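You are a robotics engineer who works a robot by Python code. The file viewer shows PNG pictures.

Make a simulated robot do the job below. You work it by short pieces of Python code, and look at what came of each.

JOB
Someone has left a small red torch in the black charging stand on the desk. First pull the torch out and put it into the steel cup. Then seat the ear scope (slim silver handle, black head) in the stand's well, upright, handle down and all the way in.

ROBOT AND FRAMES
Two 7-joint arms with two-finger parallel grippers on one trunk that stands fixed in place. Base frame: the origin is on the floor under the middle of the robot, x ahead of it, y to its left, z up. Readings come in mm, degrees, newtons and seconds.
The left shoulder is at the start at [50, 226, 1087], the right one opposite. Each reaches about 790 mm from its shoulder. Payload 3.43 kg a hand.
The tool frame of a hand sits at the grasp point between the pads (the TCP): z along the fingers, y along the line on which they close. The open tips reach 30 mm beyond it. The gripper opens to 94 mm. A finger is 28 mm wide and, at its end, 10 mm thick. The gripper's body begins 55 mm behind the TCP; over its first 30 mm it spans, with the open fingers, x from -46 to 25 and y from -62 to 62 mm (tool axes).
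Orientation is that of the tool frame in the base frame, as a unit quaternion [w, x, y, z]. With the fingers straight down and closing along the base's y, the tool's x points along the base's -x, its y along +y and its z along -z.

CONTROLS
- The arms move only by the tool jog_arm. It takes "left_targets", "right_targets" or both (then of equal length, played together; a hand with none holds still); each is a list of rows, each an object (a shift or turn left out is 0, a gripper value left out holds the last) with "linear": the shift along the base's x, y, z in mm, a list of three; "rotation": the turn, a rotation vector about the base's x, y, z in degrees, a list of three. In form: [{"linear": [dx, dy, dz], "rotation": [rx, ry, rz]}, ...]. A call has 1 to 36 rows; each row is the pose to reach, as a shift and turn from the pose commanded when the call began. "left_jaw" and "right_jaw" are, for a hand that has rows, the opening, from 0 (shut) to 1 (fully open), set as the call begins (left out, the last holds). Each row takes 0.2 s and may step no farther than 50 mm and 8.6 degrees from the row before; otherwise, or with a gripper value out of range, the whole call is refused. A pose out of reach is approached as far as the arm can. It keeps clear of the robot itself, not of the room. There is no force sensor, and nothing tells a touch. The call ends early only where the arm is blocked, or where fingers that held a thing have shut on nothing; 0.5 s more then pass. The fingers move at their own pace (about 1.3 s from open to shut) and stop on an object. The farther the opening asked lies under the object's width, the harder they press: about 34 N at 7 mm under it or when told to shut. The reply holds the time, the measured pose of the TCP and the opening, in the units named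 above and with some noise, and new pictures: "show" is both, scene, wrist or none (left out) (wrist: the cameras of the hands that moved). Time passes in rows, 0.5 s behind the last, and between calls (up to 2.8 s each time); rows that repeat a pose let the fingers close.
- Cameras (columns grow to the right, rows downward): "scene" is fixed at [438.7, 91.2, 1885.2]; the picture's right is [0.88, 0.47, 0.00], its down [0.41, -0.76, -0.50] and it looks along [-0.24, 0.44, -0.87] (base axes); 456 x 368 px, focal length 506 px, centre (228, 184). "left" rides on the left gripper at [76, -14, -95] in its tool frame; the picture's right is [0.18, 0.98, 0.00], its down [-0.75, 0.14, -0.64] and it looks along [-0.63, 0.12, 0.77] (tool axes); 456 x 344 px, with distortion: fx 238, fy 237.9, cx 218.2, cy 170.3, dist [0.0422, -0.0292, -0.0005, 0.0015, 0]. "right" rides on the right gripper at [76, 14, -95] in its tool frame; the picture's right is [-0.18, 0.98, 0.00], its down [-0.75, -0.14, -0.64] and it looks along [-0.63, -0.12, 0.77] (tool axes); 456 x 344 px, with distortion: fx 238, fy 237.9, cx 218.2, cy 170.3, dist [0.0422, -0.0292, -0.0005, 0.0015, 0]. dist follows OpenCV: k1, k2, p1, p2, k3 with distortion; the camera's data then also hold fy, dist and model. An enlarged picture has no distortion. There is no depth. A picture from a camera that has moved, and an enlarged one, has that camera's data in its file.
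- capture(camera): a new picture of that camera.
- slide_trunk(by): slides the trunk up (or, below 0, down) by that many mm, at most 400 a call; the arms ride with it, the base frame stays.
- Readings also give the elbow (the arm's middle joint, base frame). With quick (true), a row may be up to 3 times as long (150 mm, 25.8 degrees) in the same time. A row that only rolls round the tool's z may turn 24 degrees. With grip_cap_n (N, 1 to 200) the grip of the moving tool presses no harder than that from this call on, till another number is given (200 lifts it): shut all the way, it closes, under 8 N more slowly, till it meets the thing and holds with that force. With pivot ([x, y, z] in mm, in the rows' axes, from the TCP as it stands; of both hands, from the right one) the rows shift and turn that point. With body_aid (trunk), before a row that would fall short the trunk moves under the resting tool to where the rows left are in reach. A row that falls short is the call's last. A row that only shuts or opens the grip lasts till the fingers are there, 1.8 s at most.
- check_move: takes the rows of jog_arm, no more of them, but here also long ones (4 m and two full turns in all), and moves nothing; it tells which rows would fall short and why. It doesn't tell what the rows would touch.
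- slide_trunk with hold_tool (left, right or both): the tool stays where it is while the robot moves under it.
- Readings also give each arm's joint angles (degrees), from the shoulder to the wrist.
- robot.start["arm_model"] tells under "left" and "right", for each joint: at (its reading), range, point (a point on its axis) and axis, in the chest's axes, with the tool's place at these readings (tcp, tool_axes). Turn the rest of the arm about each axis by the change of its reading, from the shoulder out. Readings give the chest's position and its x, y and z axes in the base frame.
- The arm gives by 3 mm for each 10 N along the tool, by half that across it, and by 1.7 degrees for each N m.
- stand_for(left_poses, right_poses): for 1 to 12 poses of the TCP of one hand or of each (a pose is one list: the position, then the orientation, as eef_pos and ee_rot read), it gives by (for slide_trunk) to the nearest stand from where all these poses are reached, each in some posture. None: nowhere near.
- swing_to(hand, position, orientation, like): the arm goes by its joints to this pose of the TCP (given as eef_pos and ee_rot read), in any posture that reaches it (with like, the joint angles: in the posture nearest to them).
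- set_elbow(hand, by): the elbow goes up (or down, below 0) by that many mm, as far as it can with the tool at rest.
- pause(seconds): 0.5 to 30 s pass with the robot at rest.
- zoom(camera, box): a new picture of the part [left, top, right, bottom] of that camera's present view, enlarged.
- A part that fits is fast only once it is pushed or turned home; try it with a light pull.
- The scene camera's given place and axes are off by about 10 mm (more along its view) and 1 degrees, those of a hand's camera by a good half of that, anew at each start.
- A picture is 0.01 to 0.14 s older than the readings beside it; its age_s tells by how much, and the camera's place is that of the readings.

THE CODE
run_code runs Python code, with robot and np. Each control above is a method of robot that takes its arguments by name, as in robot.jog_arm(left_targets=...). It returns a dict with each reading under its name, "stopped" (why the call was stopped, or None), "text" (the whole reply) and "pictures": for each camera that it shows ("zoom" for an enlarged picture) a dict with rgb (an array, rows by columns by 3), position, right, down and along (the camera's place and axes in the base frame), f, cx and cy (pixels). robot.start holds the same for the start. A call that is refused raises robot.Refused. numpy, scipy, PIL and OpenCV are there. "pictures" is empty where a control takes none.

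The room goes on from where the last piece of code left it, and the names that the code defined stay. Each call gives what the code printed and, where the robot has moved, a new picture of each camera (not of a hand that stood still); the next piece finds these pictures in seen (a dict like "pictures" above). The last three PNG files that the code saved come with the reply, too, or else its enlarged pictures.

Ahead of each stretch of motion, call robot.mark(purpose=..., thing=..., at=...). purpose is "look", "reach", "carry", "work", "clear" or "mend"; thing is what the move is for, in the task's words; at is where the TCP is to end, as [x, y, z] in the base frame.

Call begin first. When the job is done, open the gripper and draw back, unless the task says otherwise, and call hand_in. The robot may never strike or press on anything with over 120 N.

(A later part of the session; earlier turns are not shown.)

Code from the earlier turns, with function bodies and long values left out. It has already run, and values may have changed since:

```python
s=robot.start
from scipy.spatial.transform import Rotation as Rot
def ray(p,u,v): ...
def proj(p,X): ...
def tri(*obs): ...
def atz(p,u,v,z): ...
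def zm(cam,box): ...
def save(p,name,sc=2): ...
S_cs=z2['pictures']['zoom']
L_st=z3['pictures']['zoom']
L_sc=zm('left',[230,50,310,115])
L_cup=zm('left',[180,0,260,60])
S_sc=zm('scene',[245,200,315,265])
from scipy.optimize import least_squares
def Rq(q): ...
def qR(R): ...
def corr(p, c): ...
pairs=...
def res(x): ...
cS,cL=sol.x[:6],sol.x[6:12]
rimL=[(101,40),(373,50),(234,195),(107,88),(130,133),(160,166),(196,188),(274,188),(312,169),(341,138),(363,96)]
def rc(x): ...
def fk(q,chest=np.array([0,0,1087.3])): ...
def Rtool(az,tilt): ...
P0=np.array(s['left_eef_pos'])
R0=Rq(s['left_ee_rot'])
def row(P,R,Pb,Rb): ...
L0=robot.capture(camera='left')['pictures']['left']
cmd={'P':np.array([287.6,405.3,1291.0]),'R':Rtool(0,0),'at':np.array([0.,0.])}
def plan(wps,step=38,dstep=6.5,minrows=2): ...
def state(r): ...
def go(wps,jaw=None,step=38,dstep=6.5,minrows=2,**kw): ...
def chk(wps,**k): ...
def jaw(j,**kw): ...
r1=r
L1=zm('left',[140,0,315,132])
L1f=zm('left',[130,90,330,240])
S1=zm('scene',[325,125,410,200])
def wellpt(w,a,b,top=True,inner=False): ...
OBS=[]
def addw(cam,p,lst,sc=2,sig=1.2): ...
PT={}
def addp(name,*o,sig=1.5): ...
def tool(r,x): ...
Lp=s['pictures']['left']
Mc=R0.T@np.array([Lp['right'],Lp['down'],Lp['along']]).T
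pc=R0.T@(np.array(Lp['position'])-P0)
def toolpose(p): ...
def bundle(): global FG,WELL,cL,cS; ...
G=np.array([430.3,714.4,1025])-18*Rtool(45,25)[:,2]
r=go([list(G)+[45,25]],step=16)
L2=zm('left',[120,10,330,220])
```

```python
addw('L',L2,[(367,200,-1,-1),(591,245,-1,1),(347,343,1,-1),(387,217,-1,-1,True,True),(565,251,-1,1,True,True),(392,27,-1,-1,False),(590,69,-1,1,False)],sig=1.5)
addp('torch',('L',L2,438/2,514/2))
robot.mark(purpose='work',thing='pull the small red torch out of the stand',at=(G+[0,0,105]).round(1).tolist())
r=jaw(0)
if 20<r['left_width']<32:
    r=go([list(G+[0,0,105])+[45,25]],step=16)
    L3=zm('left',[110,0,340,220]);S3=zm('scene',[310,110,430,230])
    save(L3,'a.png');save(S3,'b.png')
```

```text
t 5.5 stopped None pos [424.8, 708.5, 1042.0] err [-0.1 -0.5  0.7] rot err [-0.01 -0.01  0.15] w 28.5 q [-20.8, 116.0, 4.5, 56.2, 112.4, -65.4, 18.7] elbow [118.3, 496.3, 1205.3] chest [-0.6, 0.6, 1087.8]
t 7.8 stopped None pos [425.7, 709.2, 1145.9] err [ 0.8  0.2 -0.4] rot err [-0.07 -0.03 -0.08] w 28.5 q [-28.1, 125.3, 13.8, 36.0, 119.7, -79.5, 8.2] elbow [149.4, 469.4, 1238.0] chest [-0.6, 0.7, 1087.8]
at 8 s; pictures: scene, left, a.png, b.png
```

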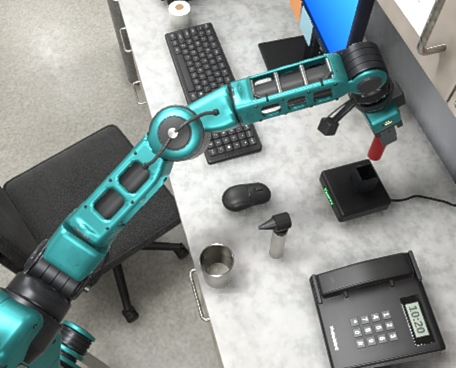

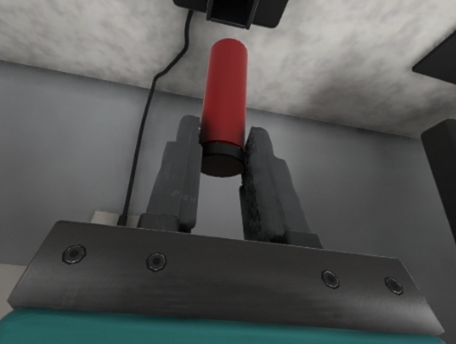

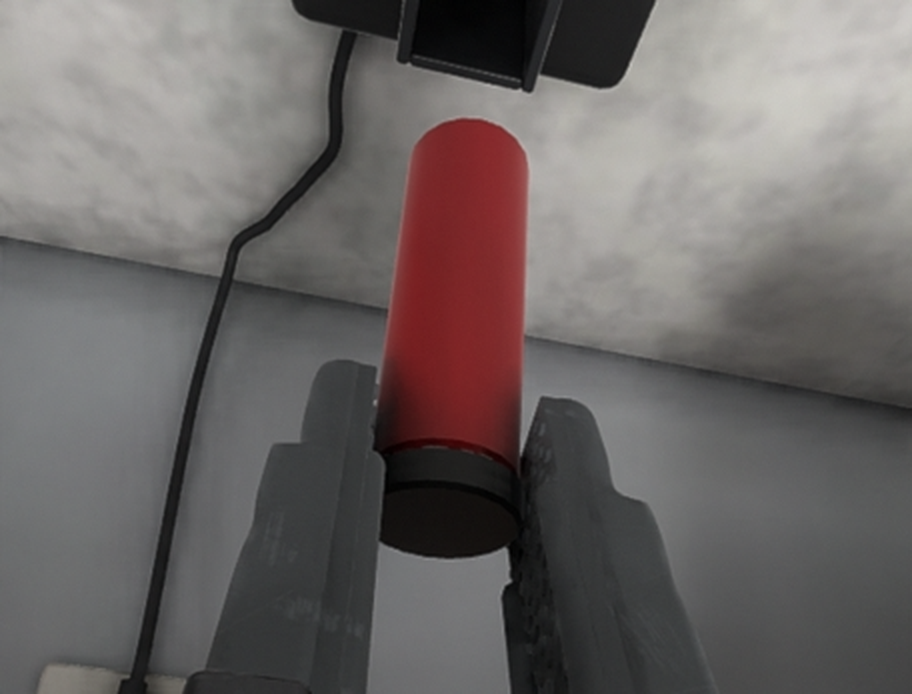

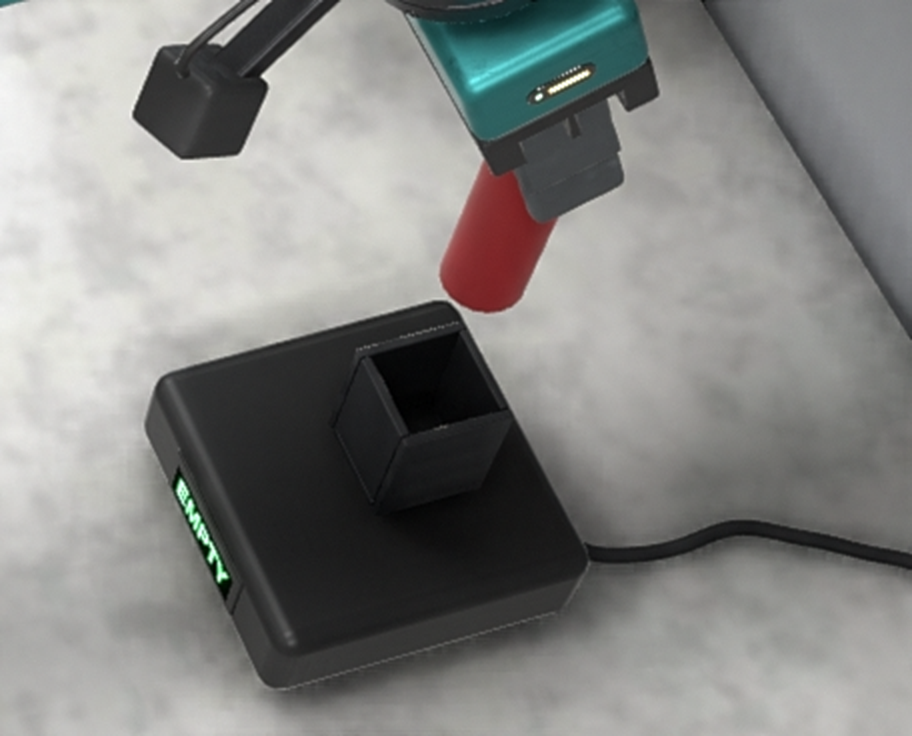

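```python
r3=r
addw('L',L3,[(396,63,1,-1),(533,93,1,1)],sig=1.5)
S4=zm('scene',[335,145,405,205]);S5=zm('scene',[180,232,256,294])
def bright(p,g=0.5): return (255*(p['rgb']/255.)**g).astype(np.uint8)
save(bright(S4),'a.png');save(S5,'b.png')
bundle()
b=tri((corr(L3,cL),470/2,160/2),(corr(S3,cS),482/2,275/2));print('bottom',b,b[0]-cmd['P'])
sc=least_squares(rc,[240,400,980,36]);print('rim',sc.x.round(1),sc.fun.round(1))
print('scope base',tri((corr(S_sc,cS),204,304),(corr(L_sc,cL),190,80)))
for z in (880,885,890,895):
    print(z,'inner floor',[np.linalg.norm(X[:2]-sc.x[:2]).round(1) for X in (atz(corr(S_cs,cS),110,344,z),atz(corr(L_cup,cL),234,112,z),atz(corr(L_cup,cL),146,10,z),atz(corr(L_cup,cL),321,10,z),atz(corr(S_cs,cS),115,249,z))])
```

```text
cS [ 4.71  1.43 -0.12  0.52 -0.32  0.47] cL [-3.72 -1.69  0.02  0.59  0.5  -0.11] 
well [431.3 716.4 983.1  45.4  20.   16.4  48.1] [1.1 1.5 1.7 0.3 0.1 0.2 0.5] fg [13.5  0.8 29.2]
{'torch': [431.5, 716.0, 1031.1], 'tip': [298.0, 470.4, 1039.1]}
[-0.5 -0.5 -0.6 -1.7  0.9  0.2 -0.3  0.3 -1.4 -0.   0.2  0.2  1.  -0.3
 -0.3 -0.  -0.2 -0.6  1.   1.3  0.4  1.2 -1.2  0.1 -0.3 -1.5 -0.3  0.2
  0.1  0.2  0.8  0.7 -0.7 -0.9 -0.3 -1.  -0.1 -0.4  1.2  1.1  0.1 -0.1
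 -0.1 -0.1  0.2 -0.5 -0.5 -0.2 -0.2  0.5  0.6  0.3  0.2 -0.2 -0.3 -0.3
  0.2 -0.2 -0.3 -0.2 -0.1  0.1  0.2  0.1 -0.   0.   0.1  0.1  0.  -0.
 -0.1 -0.   0.1 -0.1 -0.1 -0.1 -0.6 -1.  -0.   0.5  0.1 -0.2  0.6 -0.3
  0.3 -0.1 -1.2 -0.6 -0.   1.   0.6  0.1 -0.2 -0.3  1.2  0.7 -0.1  1.
 -0.1  1.3  1.5  0.4 -0.5  0.8  0.1 -0.1  0.  -0.5 -0.7 -0.4  0.8  0.2
 -0.   0.9 -0.5  0.8 -1.1 -0.5  0.   1.7  1.4 -0.3 -0.   1.1 -0.3]
bottom (array([ 431.6,  718.8, 1043.1]), [1.2, 1.2]) [   6.6790523     9.7790523  -103.21354017]
rim [245.4 402.8 971.7  34.2] [-0.7 -0.2 -0.2 -0.1  0.4 -0.4  0.4 -0.3 -0.1  0.1  0.   0.4 -0.1 -0.2
  0.1 -0.1  0.3  0.3  0.2]
scope base (array([330.5, 504.8, 882.2]), [1.1, 1.1])
880 inner floor [np.float64(25.8), np.float64(27.0), np.float64(26.1), np.float64(26.8), np.float64(30.7)]
885 inner floor [np.float64(27.5), np.float64(26.4), np.float64(25.9), np.float64(26.5), np.float64(28.7)]
890 inner floor [np.float64(29.2), np.float64(25.7), np.float64(25.7), np.float64(26.1), np.float64(26.8)]
895 inner floor [np.float64(30.9), np.float64(25.1), np.float64(25.5), np.float64(25.8), np.float64(24.8)]
at 8 s; pictures: a.png, b.png
```

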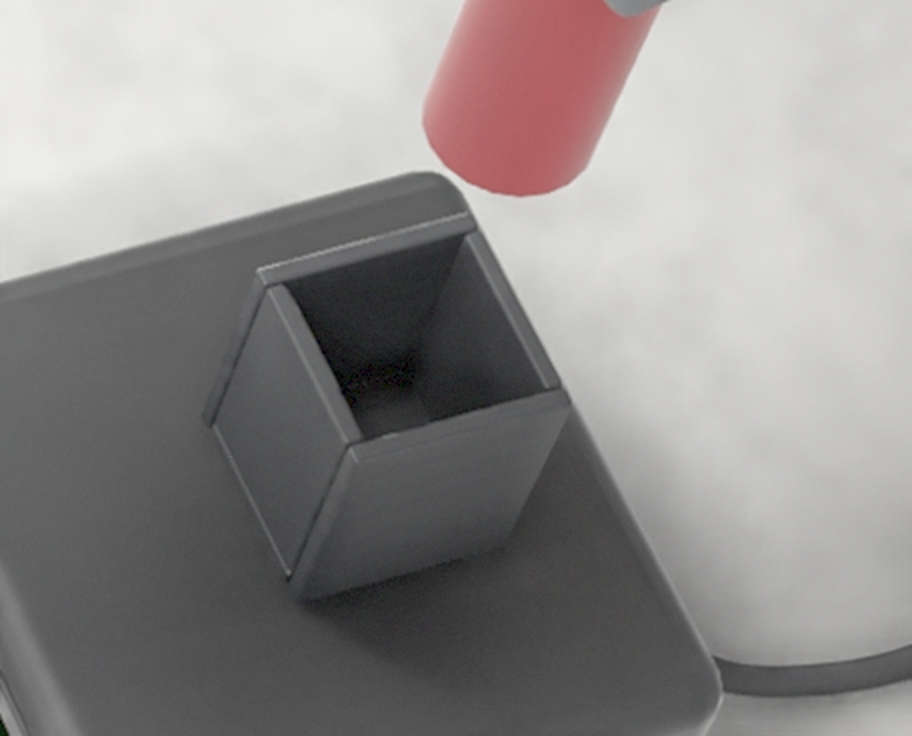

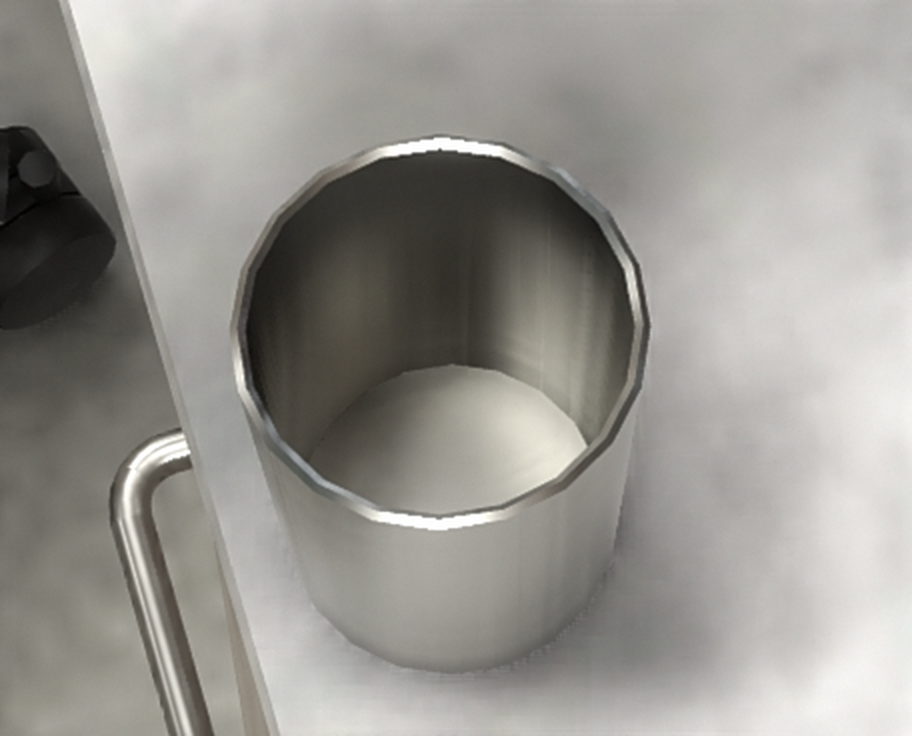

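```python
wp=[[335,525,1197,18,25],[250,422,1170,-12,25],[236,406.2,1092,-20,25]]
Q,_=plan(wp);print(Q.round())
if chk(wp+[[236,406.2,995,-20,25]]):
    robot.mark(purpose='carry',thing='small red torch into the steel cup',at=[236,406,997])
    r=go(wp)
    L6=zm('left',[110,0,340,174]);S6=zm('scene',[170,200,280,295])
    save(L6,'a.png');save(S6,'b.png')
```

```text
[[ 421.  699. 1151.   44.   25.]
 [ 412.  676. 1160.   41.   25.]
 [ 398.  644. 1172.   38.   25.]
 [ 384.  613. 1182.   33.   25.]
 [ 369.  584. 1190.   29.   25.]
 [ 355.  557. 1195.   24.   25.]
 [ 339.  532. 1197.   19.   25.]
 [ 323.  508. 1196.   14.   25.]
 [ 305.  484. 1194.    8.   25.]
 [ 286.  462. 1189.    2.   25.]
 [ 268.  442. 1183.   -4.   25.]
 [ 255.  427. 1175.  -10.   25.]
 [ 246.  417. 1161.  -14.   25.]
 [ 240.  410. 1128.  -17.   25.]
 [ 237.  407. 1102.  -19.   25.]
 [ 236.  406. 1092.  -20.   25.]]
every row is in reach
t 11.3 stopped None pos [237.0, 403.7, 1093.2] err [ 1.  -2.5  1.2] rot err [ 0.08 -0.12 -0.15] w 28.5 q [75.8, 124.4, -40.1, 129.0, 124.4, -87.8, -5.0] elbow [-101.6, 486.5, 1143.8] chest [-0.6, 0.6, 1087.4]
at 11 s; pictures: scene, left, a.png, b.png
```

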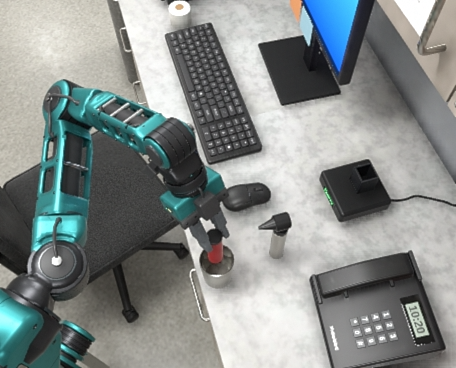

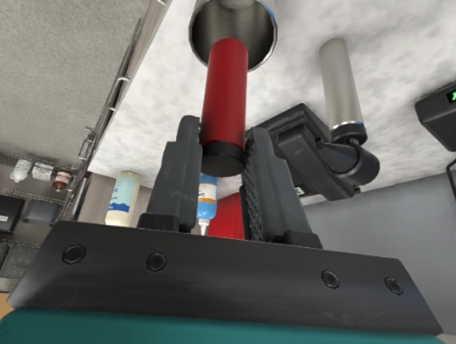

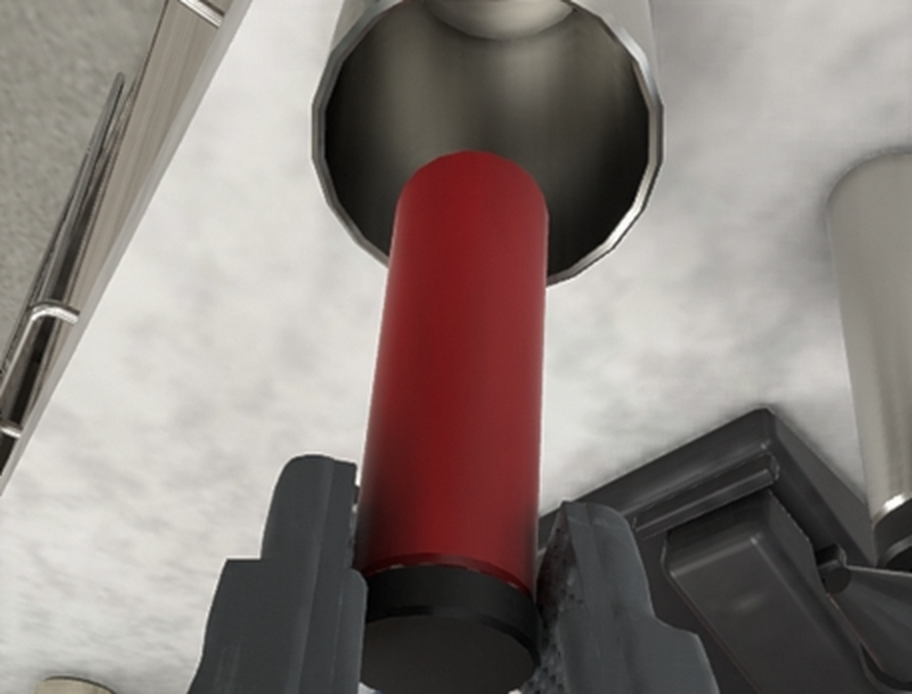

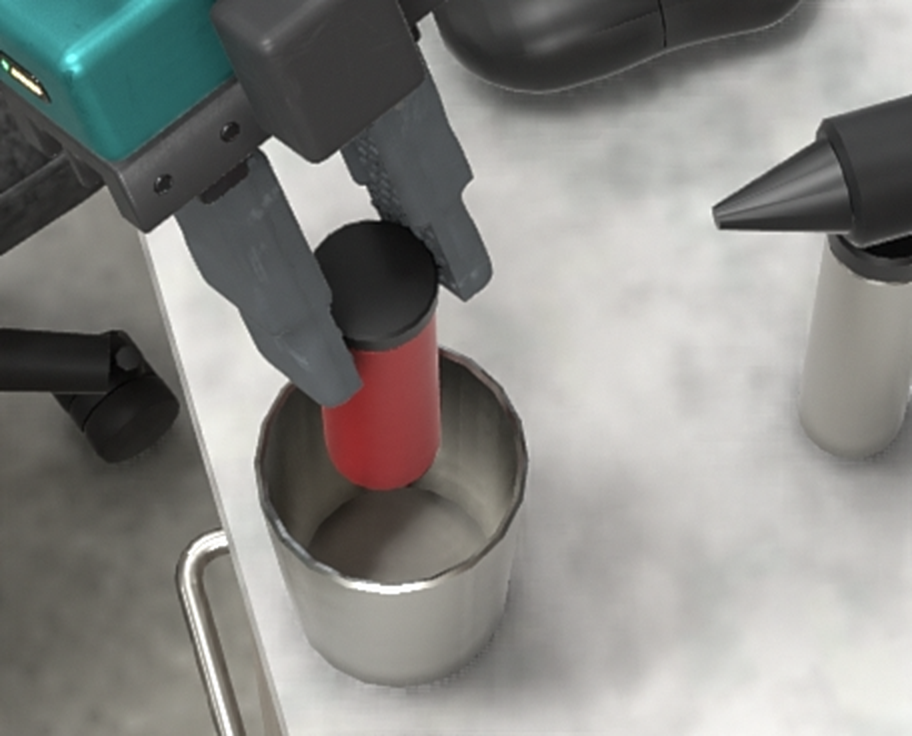

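```python
r6=r
L6s=zm('left',[270,25,430,215]);S7=zm('scene',[245,200,315,265])
save(bright(L6s,.7),'a.png');save(bright(S7,.7),'b.png')
addw('S',S4,[(257,271,-1,1),(468,213,1,1),(571,402,1,-1),(355,459,-1,-1),(283,283,-1,1,True,True),(463,233,1,1,True,True),(545,388,1,-1,True,True),(363,440,-1,-1,True,True),(300,600,-1,-1,False),(203,418,-1,1,False)],sig=1.2)
addp('torch6',('S',S6,375/2,277/2),('L',L6,449/2,655/2))
bundle()
rimS5=[(440,135),(231,328),(651,325),(440,531),(640,390),(641,266),(272,214),(272,449),(611,212),(504,146),(375,520),(564,493)]
rimL6=[(311,105),(313,162),(331,213),(364,253),(662,106),(662,164),(643,215),(610,255),(562,283),(640,52),(604,6),(331,50)]
def rc2(x):
    r=[]
    for p,pts,k in((corr(S5,cS),rimS5,2),(corr(L_cup,cL),rimL,1),(corr(L6,cL),rimL6,2)):
        for u,v in pts:
            o,d=ray(p,u/k,v/k);X=o+d*(x[2]-o[2])/d[2];r.append(np.hypot(*(X[:2]-x[:2]))-x[3])
    return r
sc=least_squares(rc2,[240,400,980,36]);print('rim',sc.x.round(1),sc.fun.round(1))
print('torch bottom',tri((corr(L6,cL),471/2,213/2),(corr(S6,cS),383/2,438/2)))
print([toolpose(p)[0].round(1) for p in (L6,L6s)])
```

```text
cS [ 7.61  2.31 -1.42  0.61 -0.49  0.53] cL [-3.8  -1.7   0.18  0.6   0.53 -0.07] 
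well [431.2 716.3 983.3  45.2  19.9  16.5  48. ] [1.1 1.5 1.7 0.3 0.1 0.1 0.4] fg [13.5  0.7 29.2]
{'torch': [431.5, 716.1, 1031.1], 'tip': [297.9, 470.5, 1039.7], 'torch6': [244.9, 402.5, 1084.3]}
[-0.4 -0.4 -0.7 -1.6  0.8  0.1 -0.6  0.3 -1.7 -0.4  0.5  0.1  1.1 -0.3
 -0.5  0.2  0.2  0.3  0.9  2.   0.3  2.  -0.9  0.7  0.3 -0.6 -0.4  0.2
  0.2  0.1  0.7  0.5 -0.8 -0.8 -0.2 -1.  -0.1  0.1  1.2  1.  -0.1  0.1
  0.1  0.1  0.1 -0.3 -0.3 -0.2 -0.3  0.6  0.7  0.4  0.2 -0.2 -0.4 -0.3
  0.2 -0.2 -0.3 -0.2 -0.1  0.1  0.2  0.1 -0.   0.   0.1  0.1  0.  -0.
 -0.1 -0.   0.1 -0.1 -0.1 -0.1 -0.5 -0.8 -0.   0.5  0.1 -0.3  0.6 -0.3
  0.2 -0.1 -1.1 -0.7  0.   1.   0.8  0.2 -0.3 -0.1  1.2  0.7 -0.2  0.8
  0.3  1.2  1.6  0.4 -0.6  1.   0.3  0.1 -0.1 -0.7 -0.9 -0.6  0.1 -0.1
  0.5 -0.6  0.1 -1.1  0.3  0.6  0.2 -0.6 -1.3 -0.3 -0.3  0.1  1.1 -0.4
 -1.4  0.2 -0.1 -1.2  0.3 -0.3 -0.3 -0.1  1.3  0.4 -0.1  1.  -0.8  0.9
 -1.2 -0.5  0.   1.7  1.5 -0.2 -0.   1.1 -0.3]
rim [245.3 402.4 975.6  34. ] [-0.3  0.1 -0.1  0.7 -0.1 -0.1  0.3  0.  -0.1 -0.8  0.4  0.7 -0.7  0.4
 -0.3 -0.2 -0.7 -0.7 -0.4 -0.3  0.3  0.4  0.5  0.1 -0.1  0.2  0.3 -0.2
  0.1  0.4  0.6  0.2 -0.5 -0.1  0.1]
torch bottom (array([244.1, 400.9, 992.3]), [0.0, 0.0])
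[array([ 233.9,  404.7, 1094.2]), array([ 233.9,  404.7, 1094.2])]
at 11 s; pictures: a.png, b.png
```

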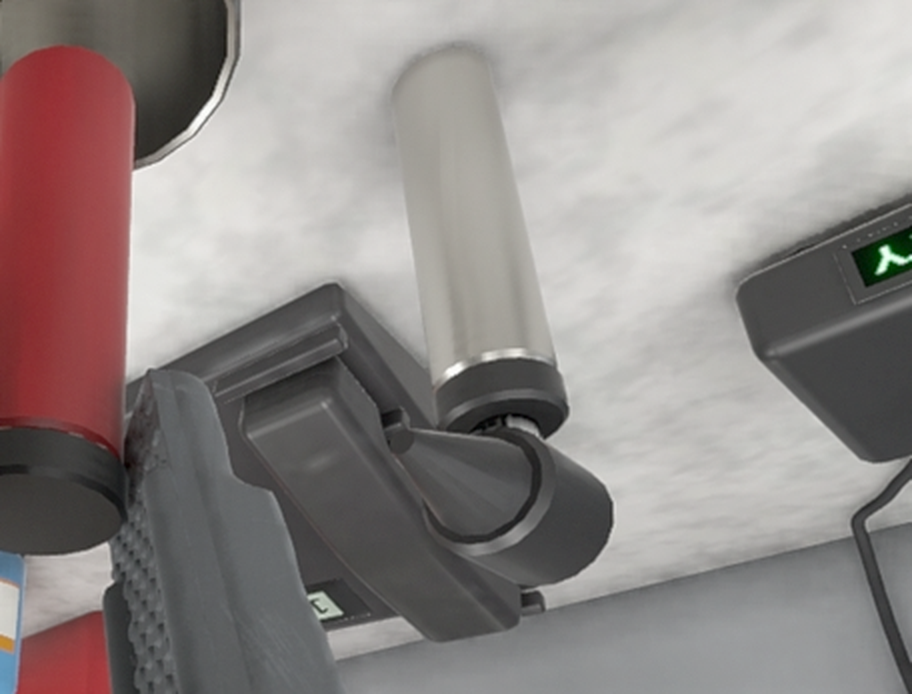

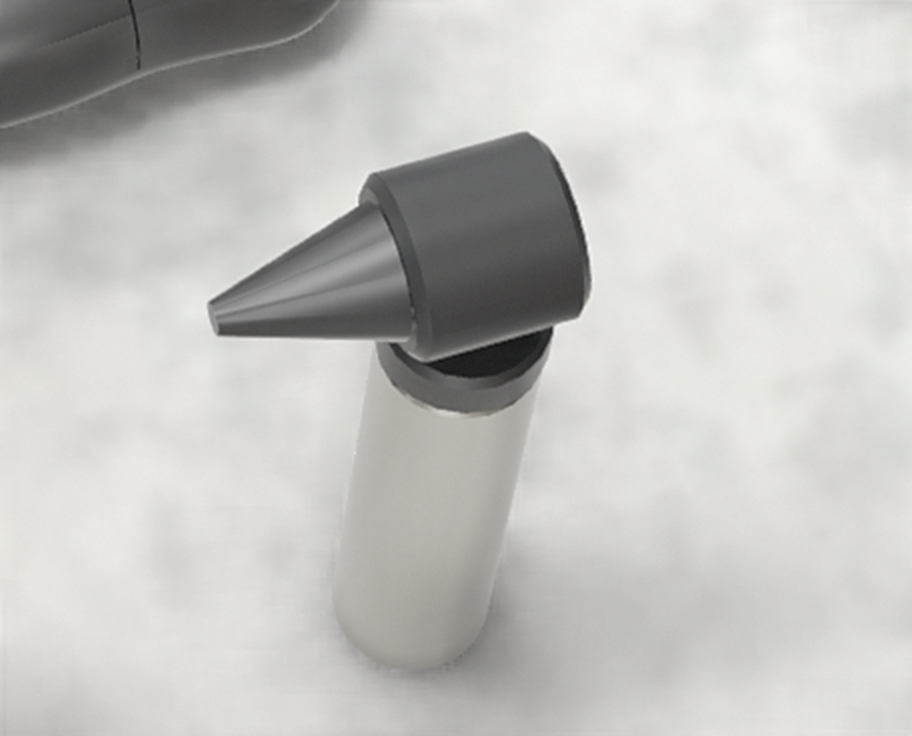

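```python
r=go([[236.5,406.6,995.5,-20,25]],step=20)
L7=zm('left',[110,0,340,190]);S8=zm('scene',[175,215,265,295]);L7s=zm('left',[270,90,456,300])
save(L7,'a.png');save(S8,'b.png');save(bright(L7s,.7),'c.png')
print(toolpose(L7)[0])
```

```text
t 13.2 stopped None pos [236.5, 405.6, 995.5] err [ 0. -1.  0.] rot err [ 0.08 -0.12 -0.15] w 28.5 q [78.3, 131.0, -63.8, 138.6, 112.5, -70.8, -10.4] elbow [-130.6, 467.4, 1133.3] chest [-0.6, 0.6, 1087.4]
[235.56714283 406.35066271 995.02267815]
at 13 s; pictures: scene, left, a.png, b.png, c.png
```

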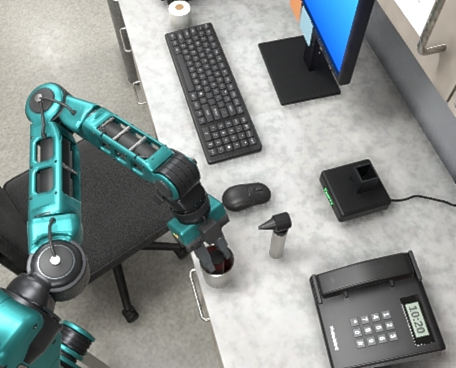

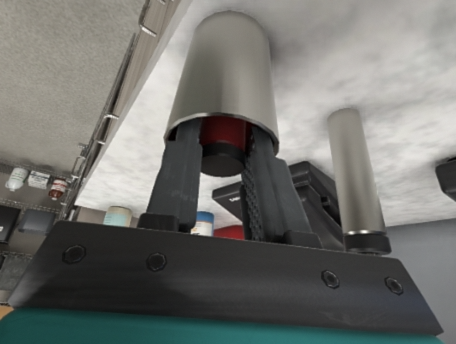

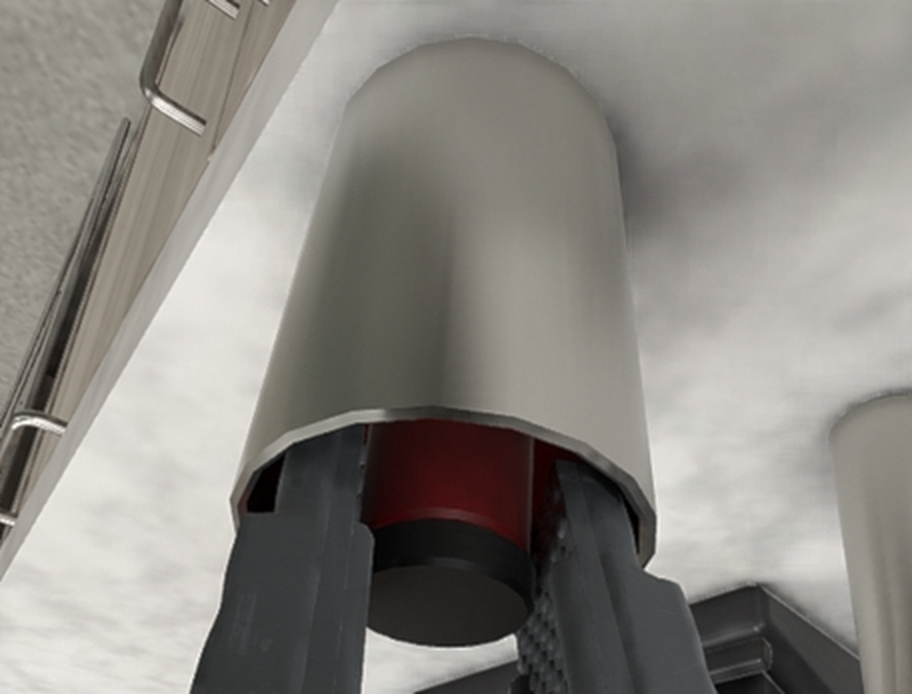

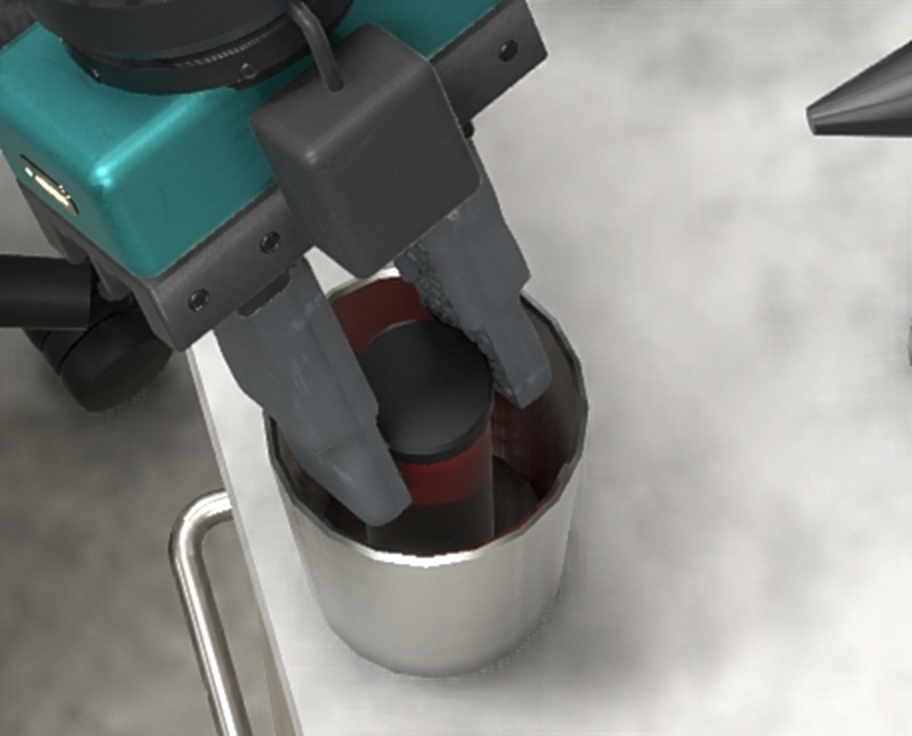

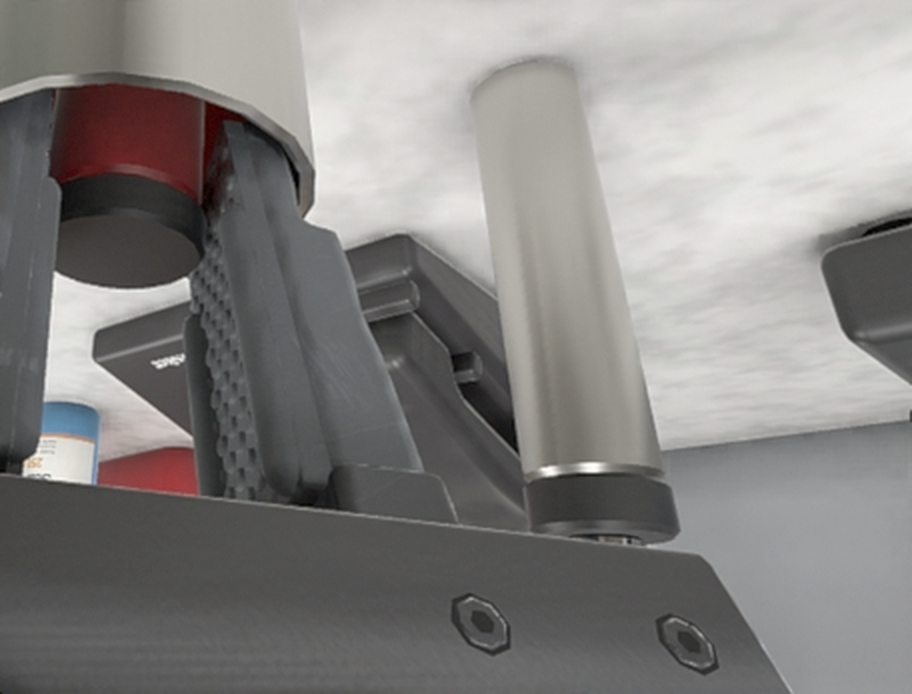

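```python
robot.mark(purpose='clear',thing='small red torch in the steel cup',at=[240,410,1070])
r=jaw(0.375)
def ld(p,u,v,A,dv):
    o,d=ray(p,u,v);n=np.cross(d,dv);return abs((o-A)@n)/np.linalg.norm(n)
HND=[('L',L7s,2,[(472,110),(523,465),(579,85),(662,470)]),('L',L6s,2,[(393,105),(432,380),(494,80),(555,358)]),('S',S7,2,[(369,370),(334,595),(538,380),(489,610)]),('L',L_sc,1,[(148,95),(190,195),(232,65),(272,145)])]
HED=[('S',S7,2,[(378,172),(525,131),(432,360),(579,318)]),('L',L_sc,1,[(191,238),(236,311),(298,175),(336,255)])]
TIP=[('S',S7,2,[(213,319)]),('L',L_sc,1,[(189,100)]),('L',L6s,2,[(402,438)])]
BOT=[('L',L7s,2,[(535,57)]),('L',L6s,2,[(450,43)]),('S',S7,2,[(410,669)]),('L',L_sc,1,[(180,42)])]
def fitscope():
    global SC
    def rs(x):
        c={'S':cS,'L':cL};A=np.array(x[:3]);h=np.array([np.cos(np.radians(x[3])),np.sin(np.radians(x[3])),0]);r=[]
        for cam,p,k,l in HND: r+=[ld(corr(p,c[cam]),u/k,v/k,A,[0,0,1])-x[4] for u,v in l]
        for cam,p,k,l in HED: r+=[ld(corr(p,c[cam]),u/k,v/k,A,h)-x[5] for u,v in l]
        for cam,p,k,l in TIP:
            o,d=ray(corr(p,c[cam]),l[0][0]/k,l[0][1]/k);r+=list(np.cross(A-h*x[6]-o,d))
        for cam,p,k,l in BOT:
            o,d=ray(corr(p,c[cam]),l[0][0]/k,l[0][1]/k);X=o+d*(x[7]-o[2])/d[2];r.append((np.hypot(*(X-A)[:2])-x[4]+.5)*abs(d[2]))
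        return r
    so=least_squares(rs,[330,505,1040,46,14,16,48,885]);SC=so.x;print(SC.round(1),so.fun.round(1))
fitscope()
S9=zm('scene',[175,215,265,295]);L8=zm('left',[110,0,340,190]);save(L8,'a.png');save(S9,'b.png')
```

```text
t 13.7 stopped None pos [236.4, 405.5, 995.2] err [-0.1 -1.1 -0.3] rot err [-0.03 -0.1  -0.18] w 32.5 q [78.3, 131.0, -63.8, 138.6, 112.5, -70.7, -10.4] elbow [-130.6, 467.4, 1133.3] chest [-0.6, 0.6, 1087.4]
[ 330.2  502.7 1039.4   45.2   14.3   15.7   45.4  889.8] [ 0.1  0.7 -0.5 -1.5 -1.1  0.   0.8 -0.1 -0.3  0.   0.3  0.2 -0.5 -0.8
  2.2  0.1  0.  -0.2  0.4  0.5  0.5 -0.2 -0.3 -0.8  0.2  0.  -0.   0.
  0.2  0.1 -0.  -0.5 -0.3 -0.2  0.2 -0.1  0.3]
at 14 s; pictures: scene, left, a.png, b.png
```

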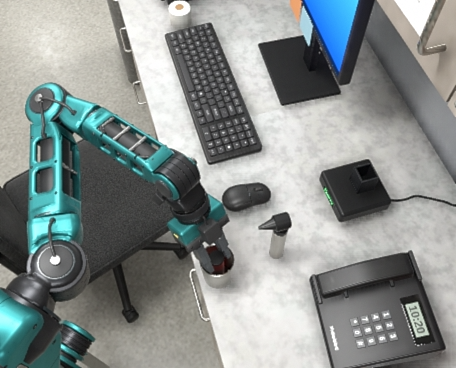

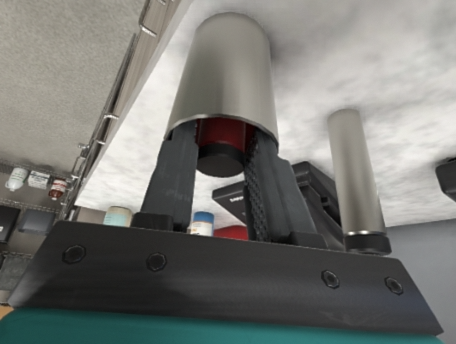

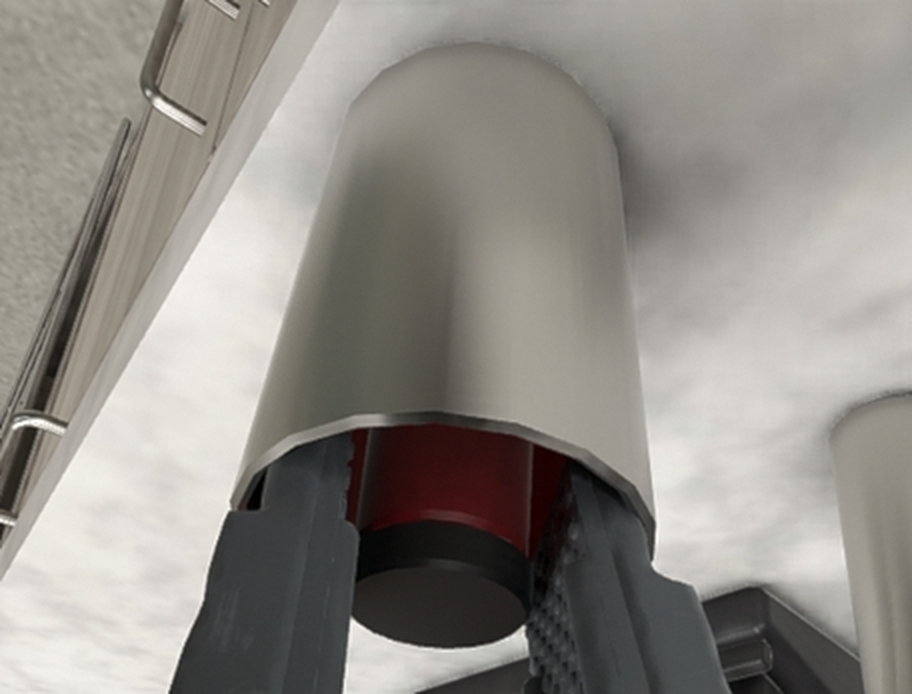

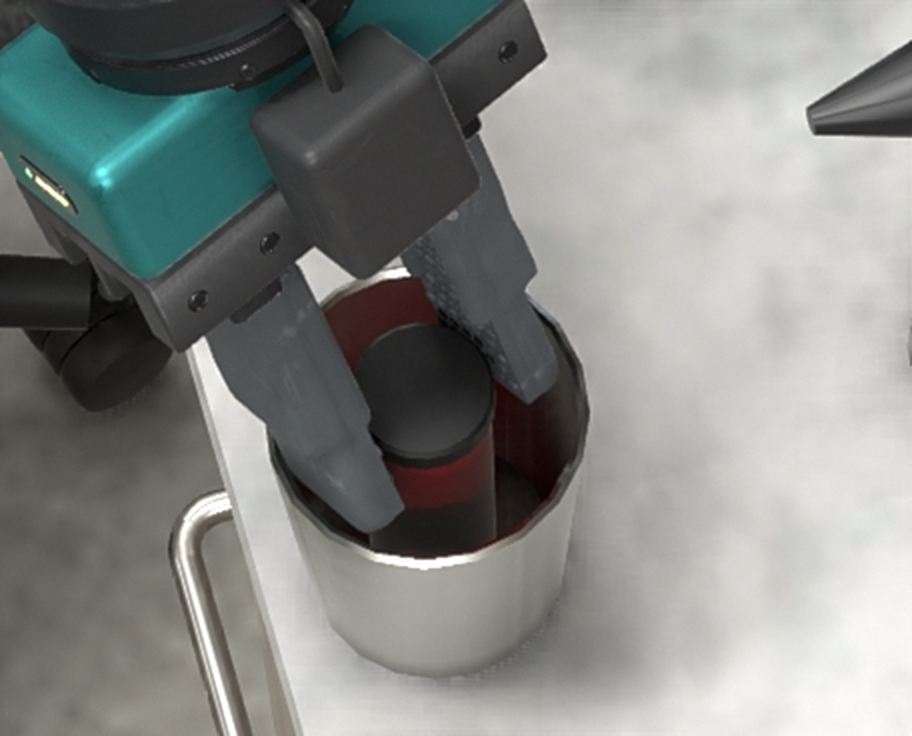

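```python
Rg=Rtool(45,25);GS=np.array([329,501.5,1033.])
r=go([[236.5,406.6,1040,-20,25]],step=20)
wp=[[252,422,1098,2,25],list(GS-88*Rg[:,2])+[42,25],list(GS-40*Rg[:,2])+[45,25]]
print(plan(wp)[0].round())
if chk(wp):
    robot.mark(purpose='reach',thing='ear scope',at=GS.tolist())
    r=go(wp,jaw=0.65)
    L9=zm('left',[110,0,340,190]);S10=zm('scene',[185,175,315,295]);save(bright(L9,.7),'a.png');save(S10,'b.png')
    print(toolpose(L9)[0])
```

```text
t 14.8 stopped None pos [236.7, 404.5, 1040.6] err [ 0.2 -2.1  0.6] rot err [ 0.08 -0.01 -0.05] w 33.8 q [77.6, 128.6, -53.1, 134.8, 118.7, -78.3, -8.4] elbow [-119.5, 472.7, 1135.5] chest [-0.6, 0.7, 1087.4]
[[ 237.  407. 1046.  -18.   25.]
 [ 240.  410. 1060.  -14.   25.]
 [ 244.  414. 1078.   -8.   25.]
 [ 248.  418. 1092.   -2.   25.]
 [ 253.  423. 1099.    4.   25.]
 [ 259.  429. 1103.   10.   25.]
 [ 266.  436. 1106.   17.   25.]
 [ 273.  444. 1109.   24.   25.]
 [ 281.  453. 1111.   30.   25.]
 [ 290.  462. 1112.   36.   25.]
 [ 298.  471. 1113.   40.   25.]
 [ 308.  480. 1104.   43.   25.]
 [ 314.  487. 1079.   45.   25.]
 [ 317.  490. 1069.   45.   25.]]
every row is in reach
t 18.1 stopped None pos [318.1, 490.5, 1067.8] err [ 1.1  1.  -1.5] rot err [ 0.02 -0.24 -0.1 ] w 38.8 q [38.4, 120.5, -24.0, 120.1, 97.8, -80.3, 60.9] elbow [-24.8, 491.0, 1216.4] chest [-0.5, 0.7, 1088.1]
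[ 317.05406694  491.32545117 1067.00454981]
at 19 s; pictures: scene, left, a.png, b.png
```

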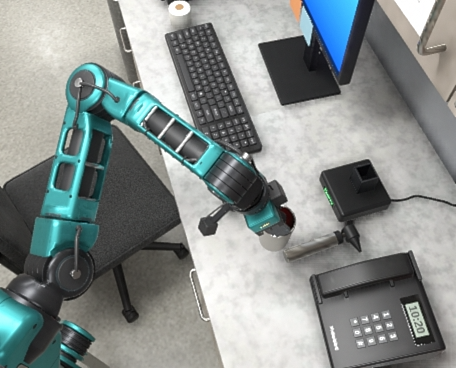

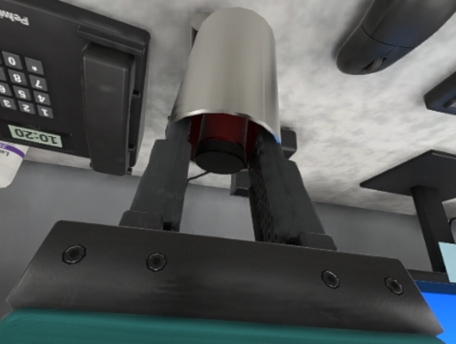

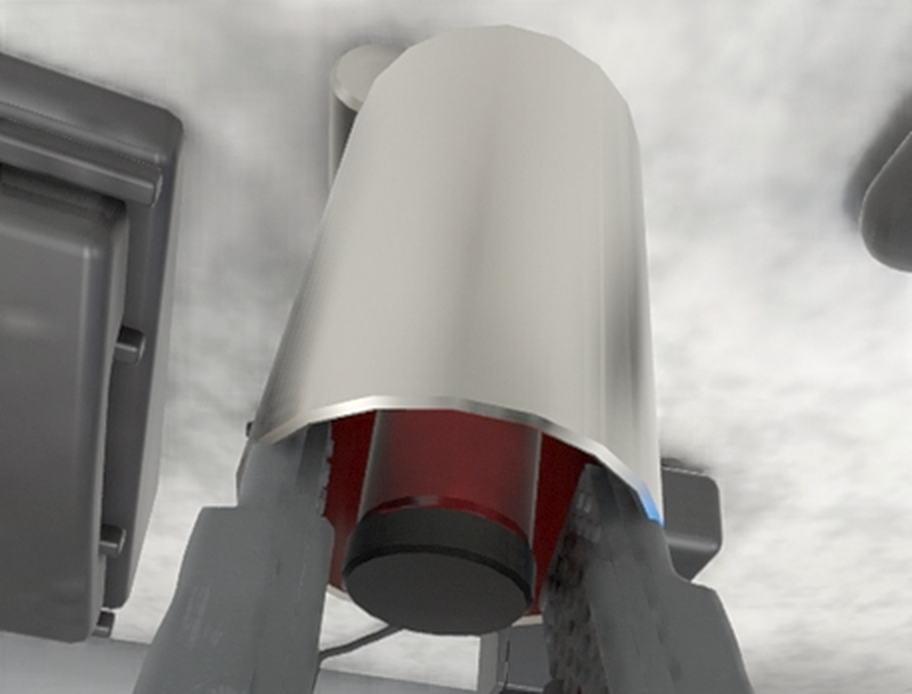

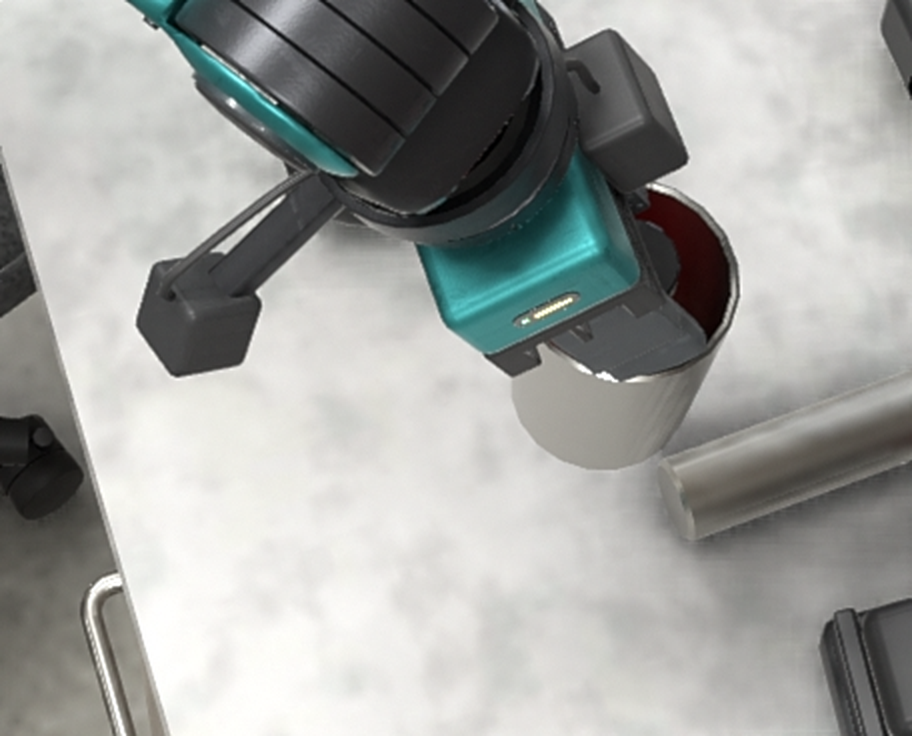

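```python
S11=zm('scene',[245,190,315,260]);S12=zm('scene',[275,205,375,285])
save(S11,'a.png');save(bright(S12,.7),'b.png')
def circ(C,n,r,N=60):
    n=np.array(n,float)/np.linalg.norm(n);a=np.cross(n,[1,0,0.01]);a/=np.linalg.norm(a);b=np.cross(n,a);t=np.linspace(0,2*np.pi,N)
    return np.array(C)+r*(np.outer(np.cos(t),a)+np.outer(np.sin(t),b))
def cupfit(rim,bot,side,x0,fix=None):
    def rs(x):
        C=x[:3];n=np.array([x[3],x[4],1]);n=n/np.linalg.norm(n);H,rb=fix if fix else x[5:7];r=[]
        for L,Cc,rad in((rim,C,34.1),(bot,C-n*H,rb)):
            for p,pts in L:
                for u,v in pts:
                    o,d=ray(p,u/2,v/2);X=o+d*((Cc-o)@n)/(d@n);r.append((np.linalg.norm(X-Cc)-rad))
        if not fix: r+=[x[3]*300,x[4]*300]
        return r
    so=least_squares(rs,x0);print(so.x.round(3),so.fun.round(1));return so.x
c0=cupfit([(corr(L8,cL),[(231,495),(250,463),(293,435),(357,415),(431,411),(509,422),(576,448),(626,483),(654,524)]),(corr(S9,cS),[(590,410),(580,465),(425,569),(485,558),(325,537),(268,430),(580,355)])],
 [(corr(L8,cL),[(472,41),(400,59),(355,97),(560,68),(606,120)]),(corr(S9,cS),[(440,676),(335,630),(540,625)])],None,[245,402,975,0,0,86,29])
c1=cupfit([(corr(L9,cL),[(252,445),(285,419),(337,402),(404,395),(475,402),(545,420),(606,450),(647,486),(663,520)]),(corr(S10,cS),[(741,270),(730,330),(700,361),(610,380),(690,198),(725,230),(560,360)])],
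 [(corr(L9,cL),[(500,25),(420,40),(375,80),(565,43),(628,103)]),(corr(S10,cS),[(600,469),(530,435),(660,450),(513,395)])],None,[324,497,1047,0,0],fix=c0[5:7])
for c,p in((c0,L8),(c1,L9)):
    P,R=toolpose(p);n=np.array([c[3],c[4],1]);print(P.round(1),'rim',(R.T@(c[:3]-P)).round(1),'bottom',(R.T@(c[:3]-n*c0[5]-P)).round(1))
```

```text
[ 2.45831e+02  4.02048e+02  9.76129e+02  1.00000e-03 -1.00000e-03
  8.53180e+01  2.84970e+01] [-0.7 -0.3 -0.1  0.3  0.3  0.2 -0.4 -0.7 -0.5 -0.3 -0.2  0.4  0.3  0.4
 -0.6  0.   0.1 -0.2 -0.4  0.4  0.6 -0.3  0.5 -0.6  0.2 -0.4]
Traceback (most recent call last):
  File "code20", line 19, in <module>
    c1=cupfit([(corr(L9,cL),[(252,445),(285,419),(337,402),(404,395),(475,402),(545,420),(606,450),(647,486),(663,520)]),(corr(S10,cS),[(741,270),(730,330),(700,361),(610,380),(690,198),(725,230),(560,360)])],
  File "code20", line 16, in cupfit
    so=least_squares(rs,x0);print(so.x.round(3),so.fun.round(1));return so.x
  File "code20", line 9, in rs
    C=x[:3];n=np.array([x[3],x[4],1]);n=n/np.linalg.norm(n);H,rb=fix if fix else x[5:7];r=[]
                                                                        ^^^
ValueError: The truth value of an array with more than one element is ambiguous. Use a.any() or a.all()
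at 21 s; pictures: a.png, b.png
```

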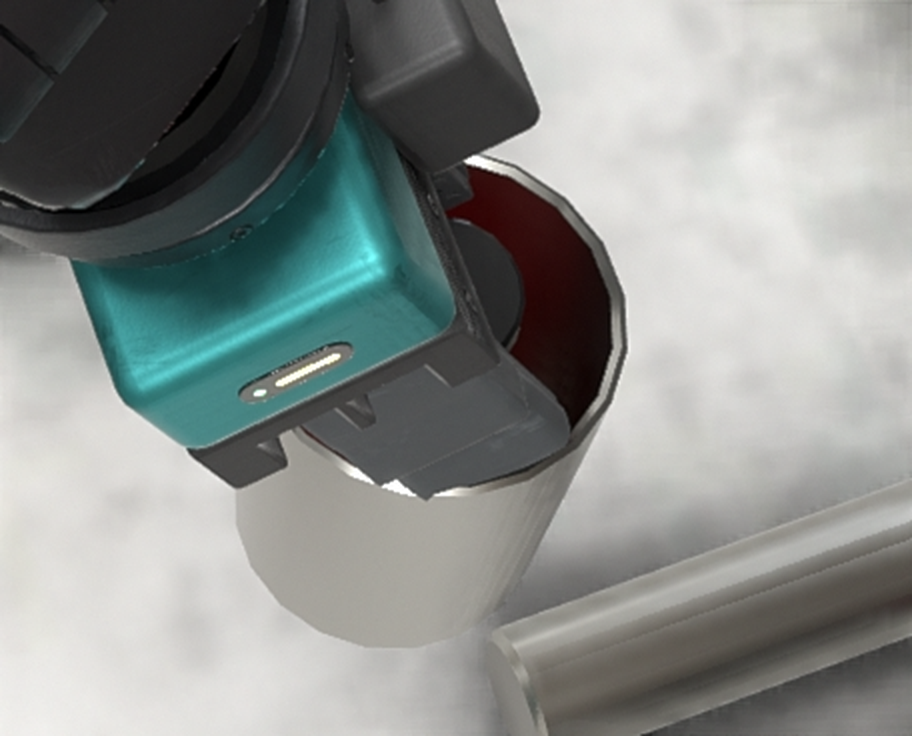

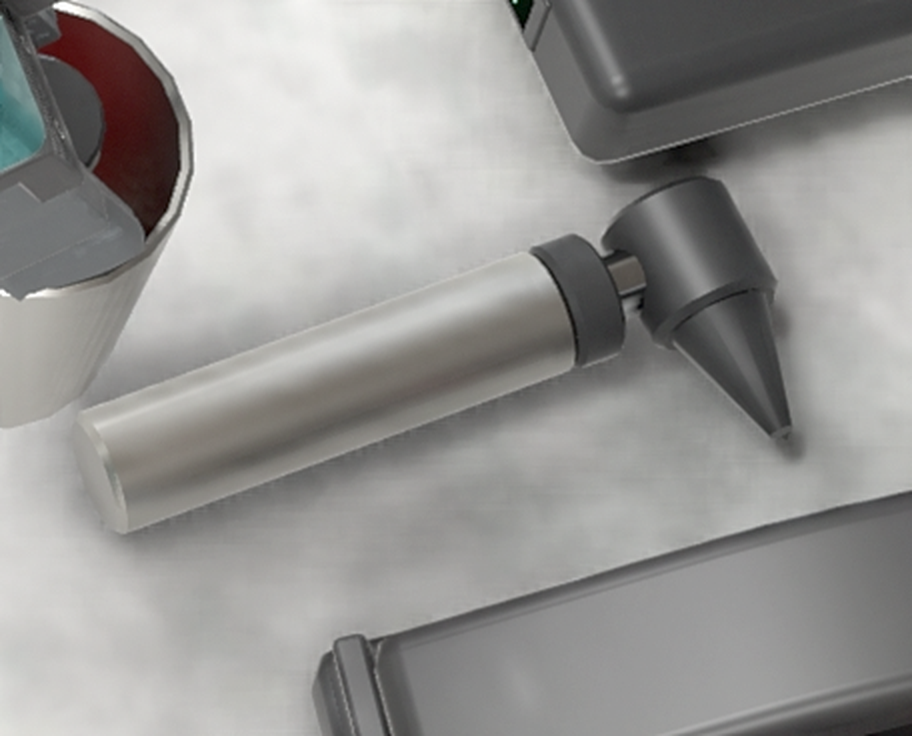

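```python
c1=cupfit([(corr(L9,cL),[(252,445),(285,419),(337,402),(404,395),(475,402),(545,420),(606,450),(647,486),(663,520)]),(corr(S10,cS),[(741,270),(730,330),(700,361),(610,380),(690,198),(725,230),(560,360)])],
 [(corr(L9,cL),[(500,25),(420,40),(375,80),(565,43),(628,103)]),(corr(S10,cS),[(600,469),(530,435),(660,450),(513,395)])],None,[324,497,1047,0,0],fix=list(c0[5:7]))
for c,p,az in((c0,L8,-20),(c1,L9,45)):
    P,R=toolpose(p);n=np.array([c[3],c[4],1]);Rz=Rot.from_euler('z',az,degrees=True).as_matrix();print(P.round(1),'rim',(Rz.T@(c[:3]-P)).round(1),'bottom',(Rz.T@(c[:3]-n*c0[5]-P)).round(1))
```

```text
[ 3.241920e+02  4.985620e+02  1.046147e+03  4.500000e-02 -1.300000e-02] [-0.1  0.3  0.2  0.2 -0.1 -0.1 -0.1 -0.  -0.2  0.4 -0.  -0.6 -0.4 -0.2
  0.4  0.2 -0.   0.5  0.3 -0.2  0.1 -0.4  0.  -0.1 -0.1]
[235.5 406.2 994.8] rim [ 11.1  -0.4 -18.6] bottom [  11.    -0.4 -104. ]
[ 317.1  491.3 1067. ] rim [ 10.2   0.1 -20.9] bottom [   8.2    3.6 -106.2]
at 21 s; pictures: none, as the robot has not moved
```

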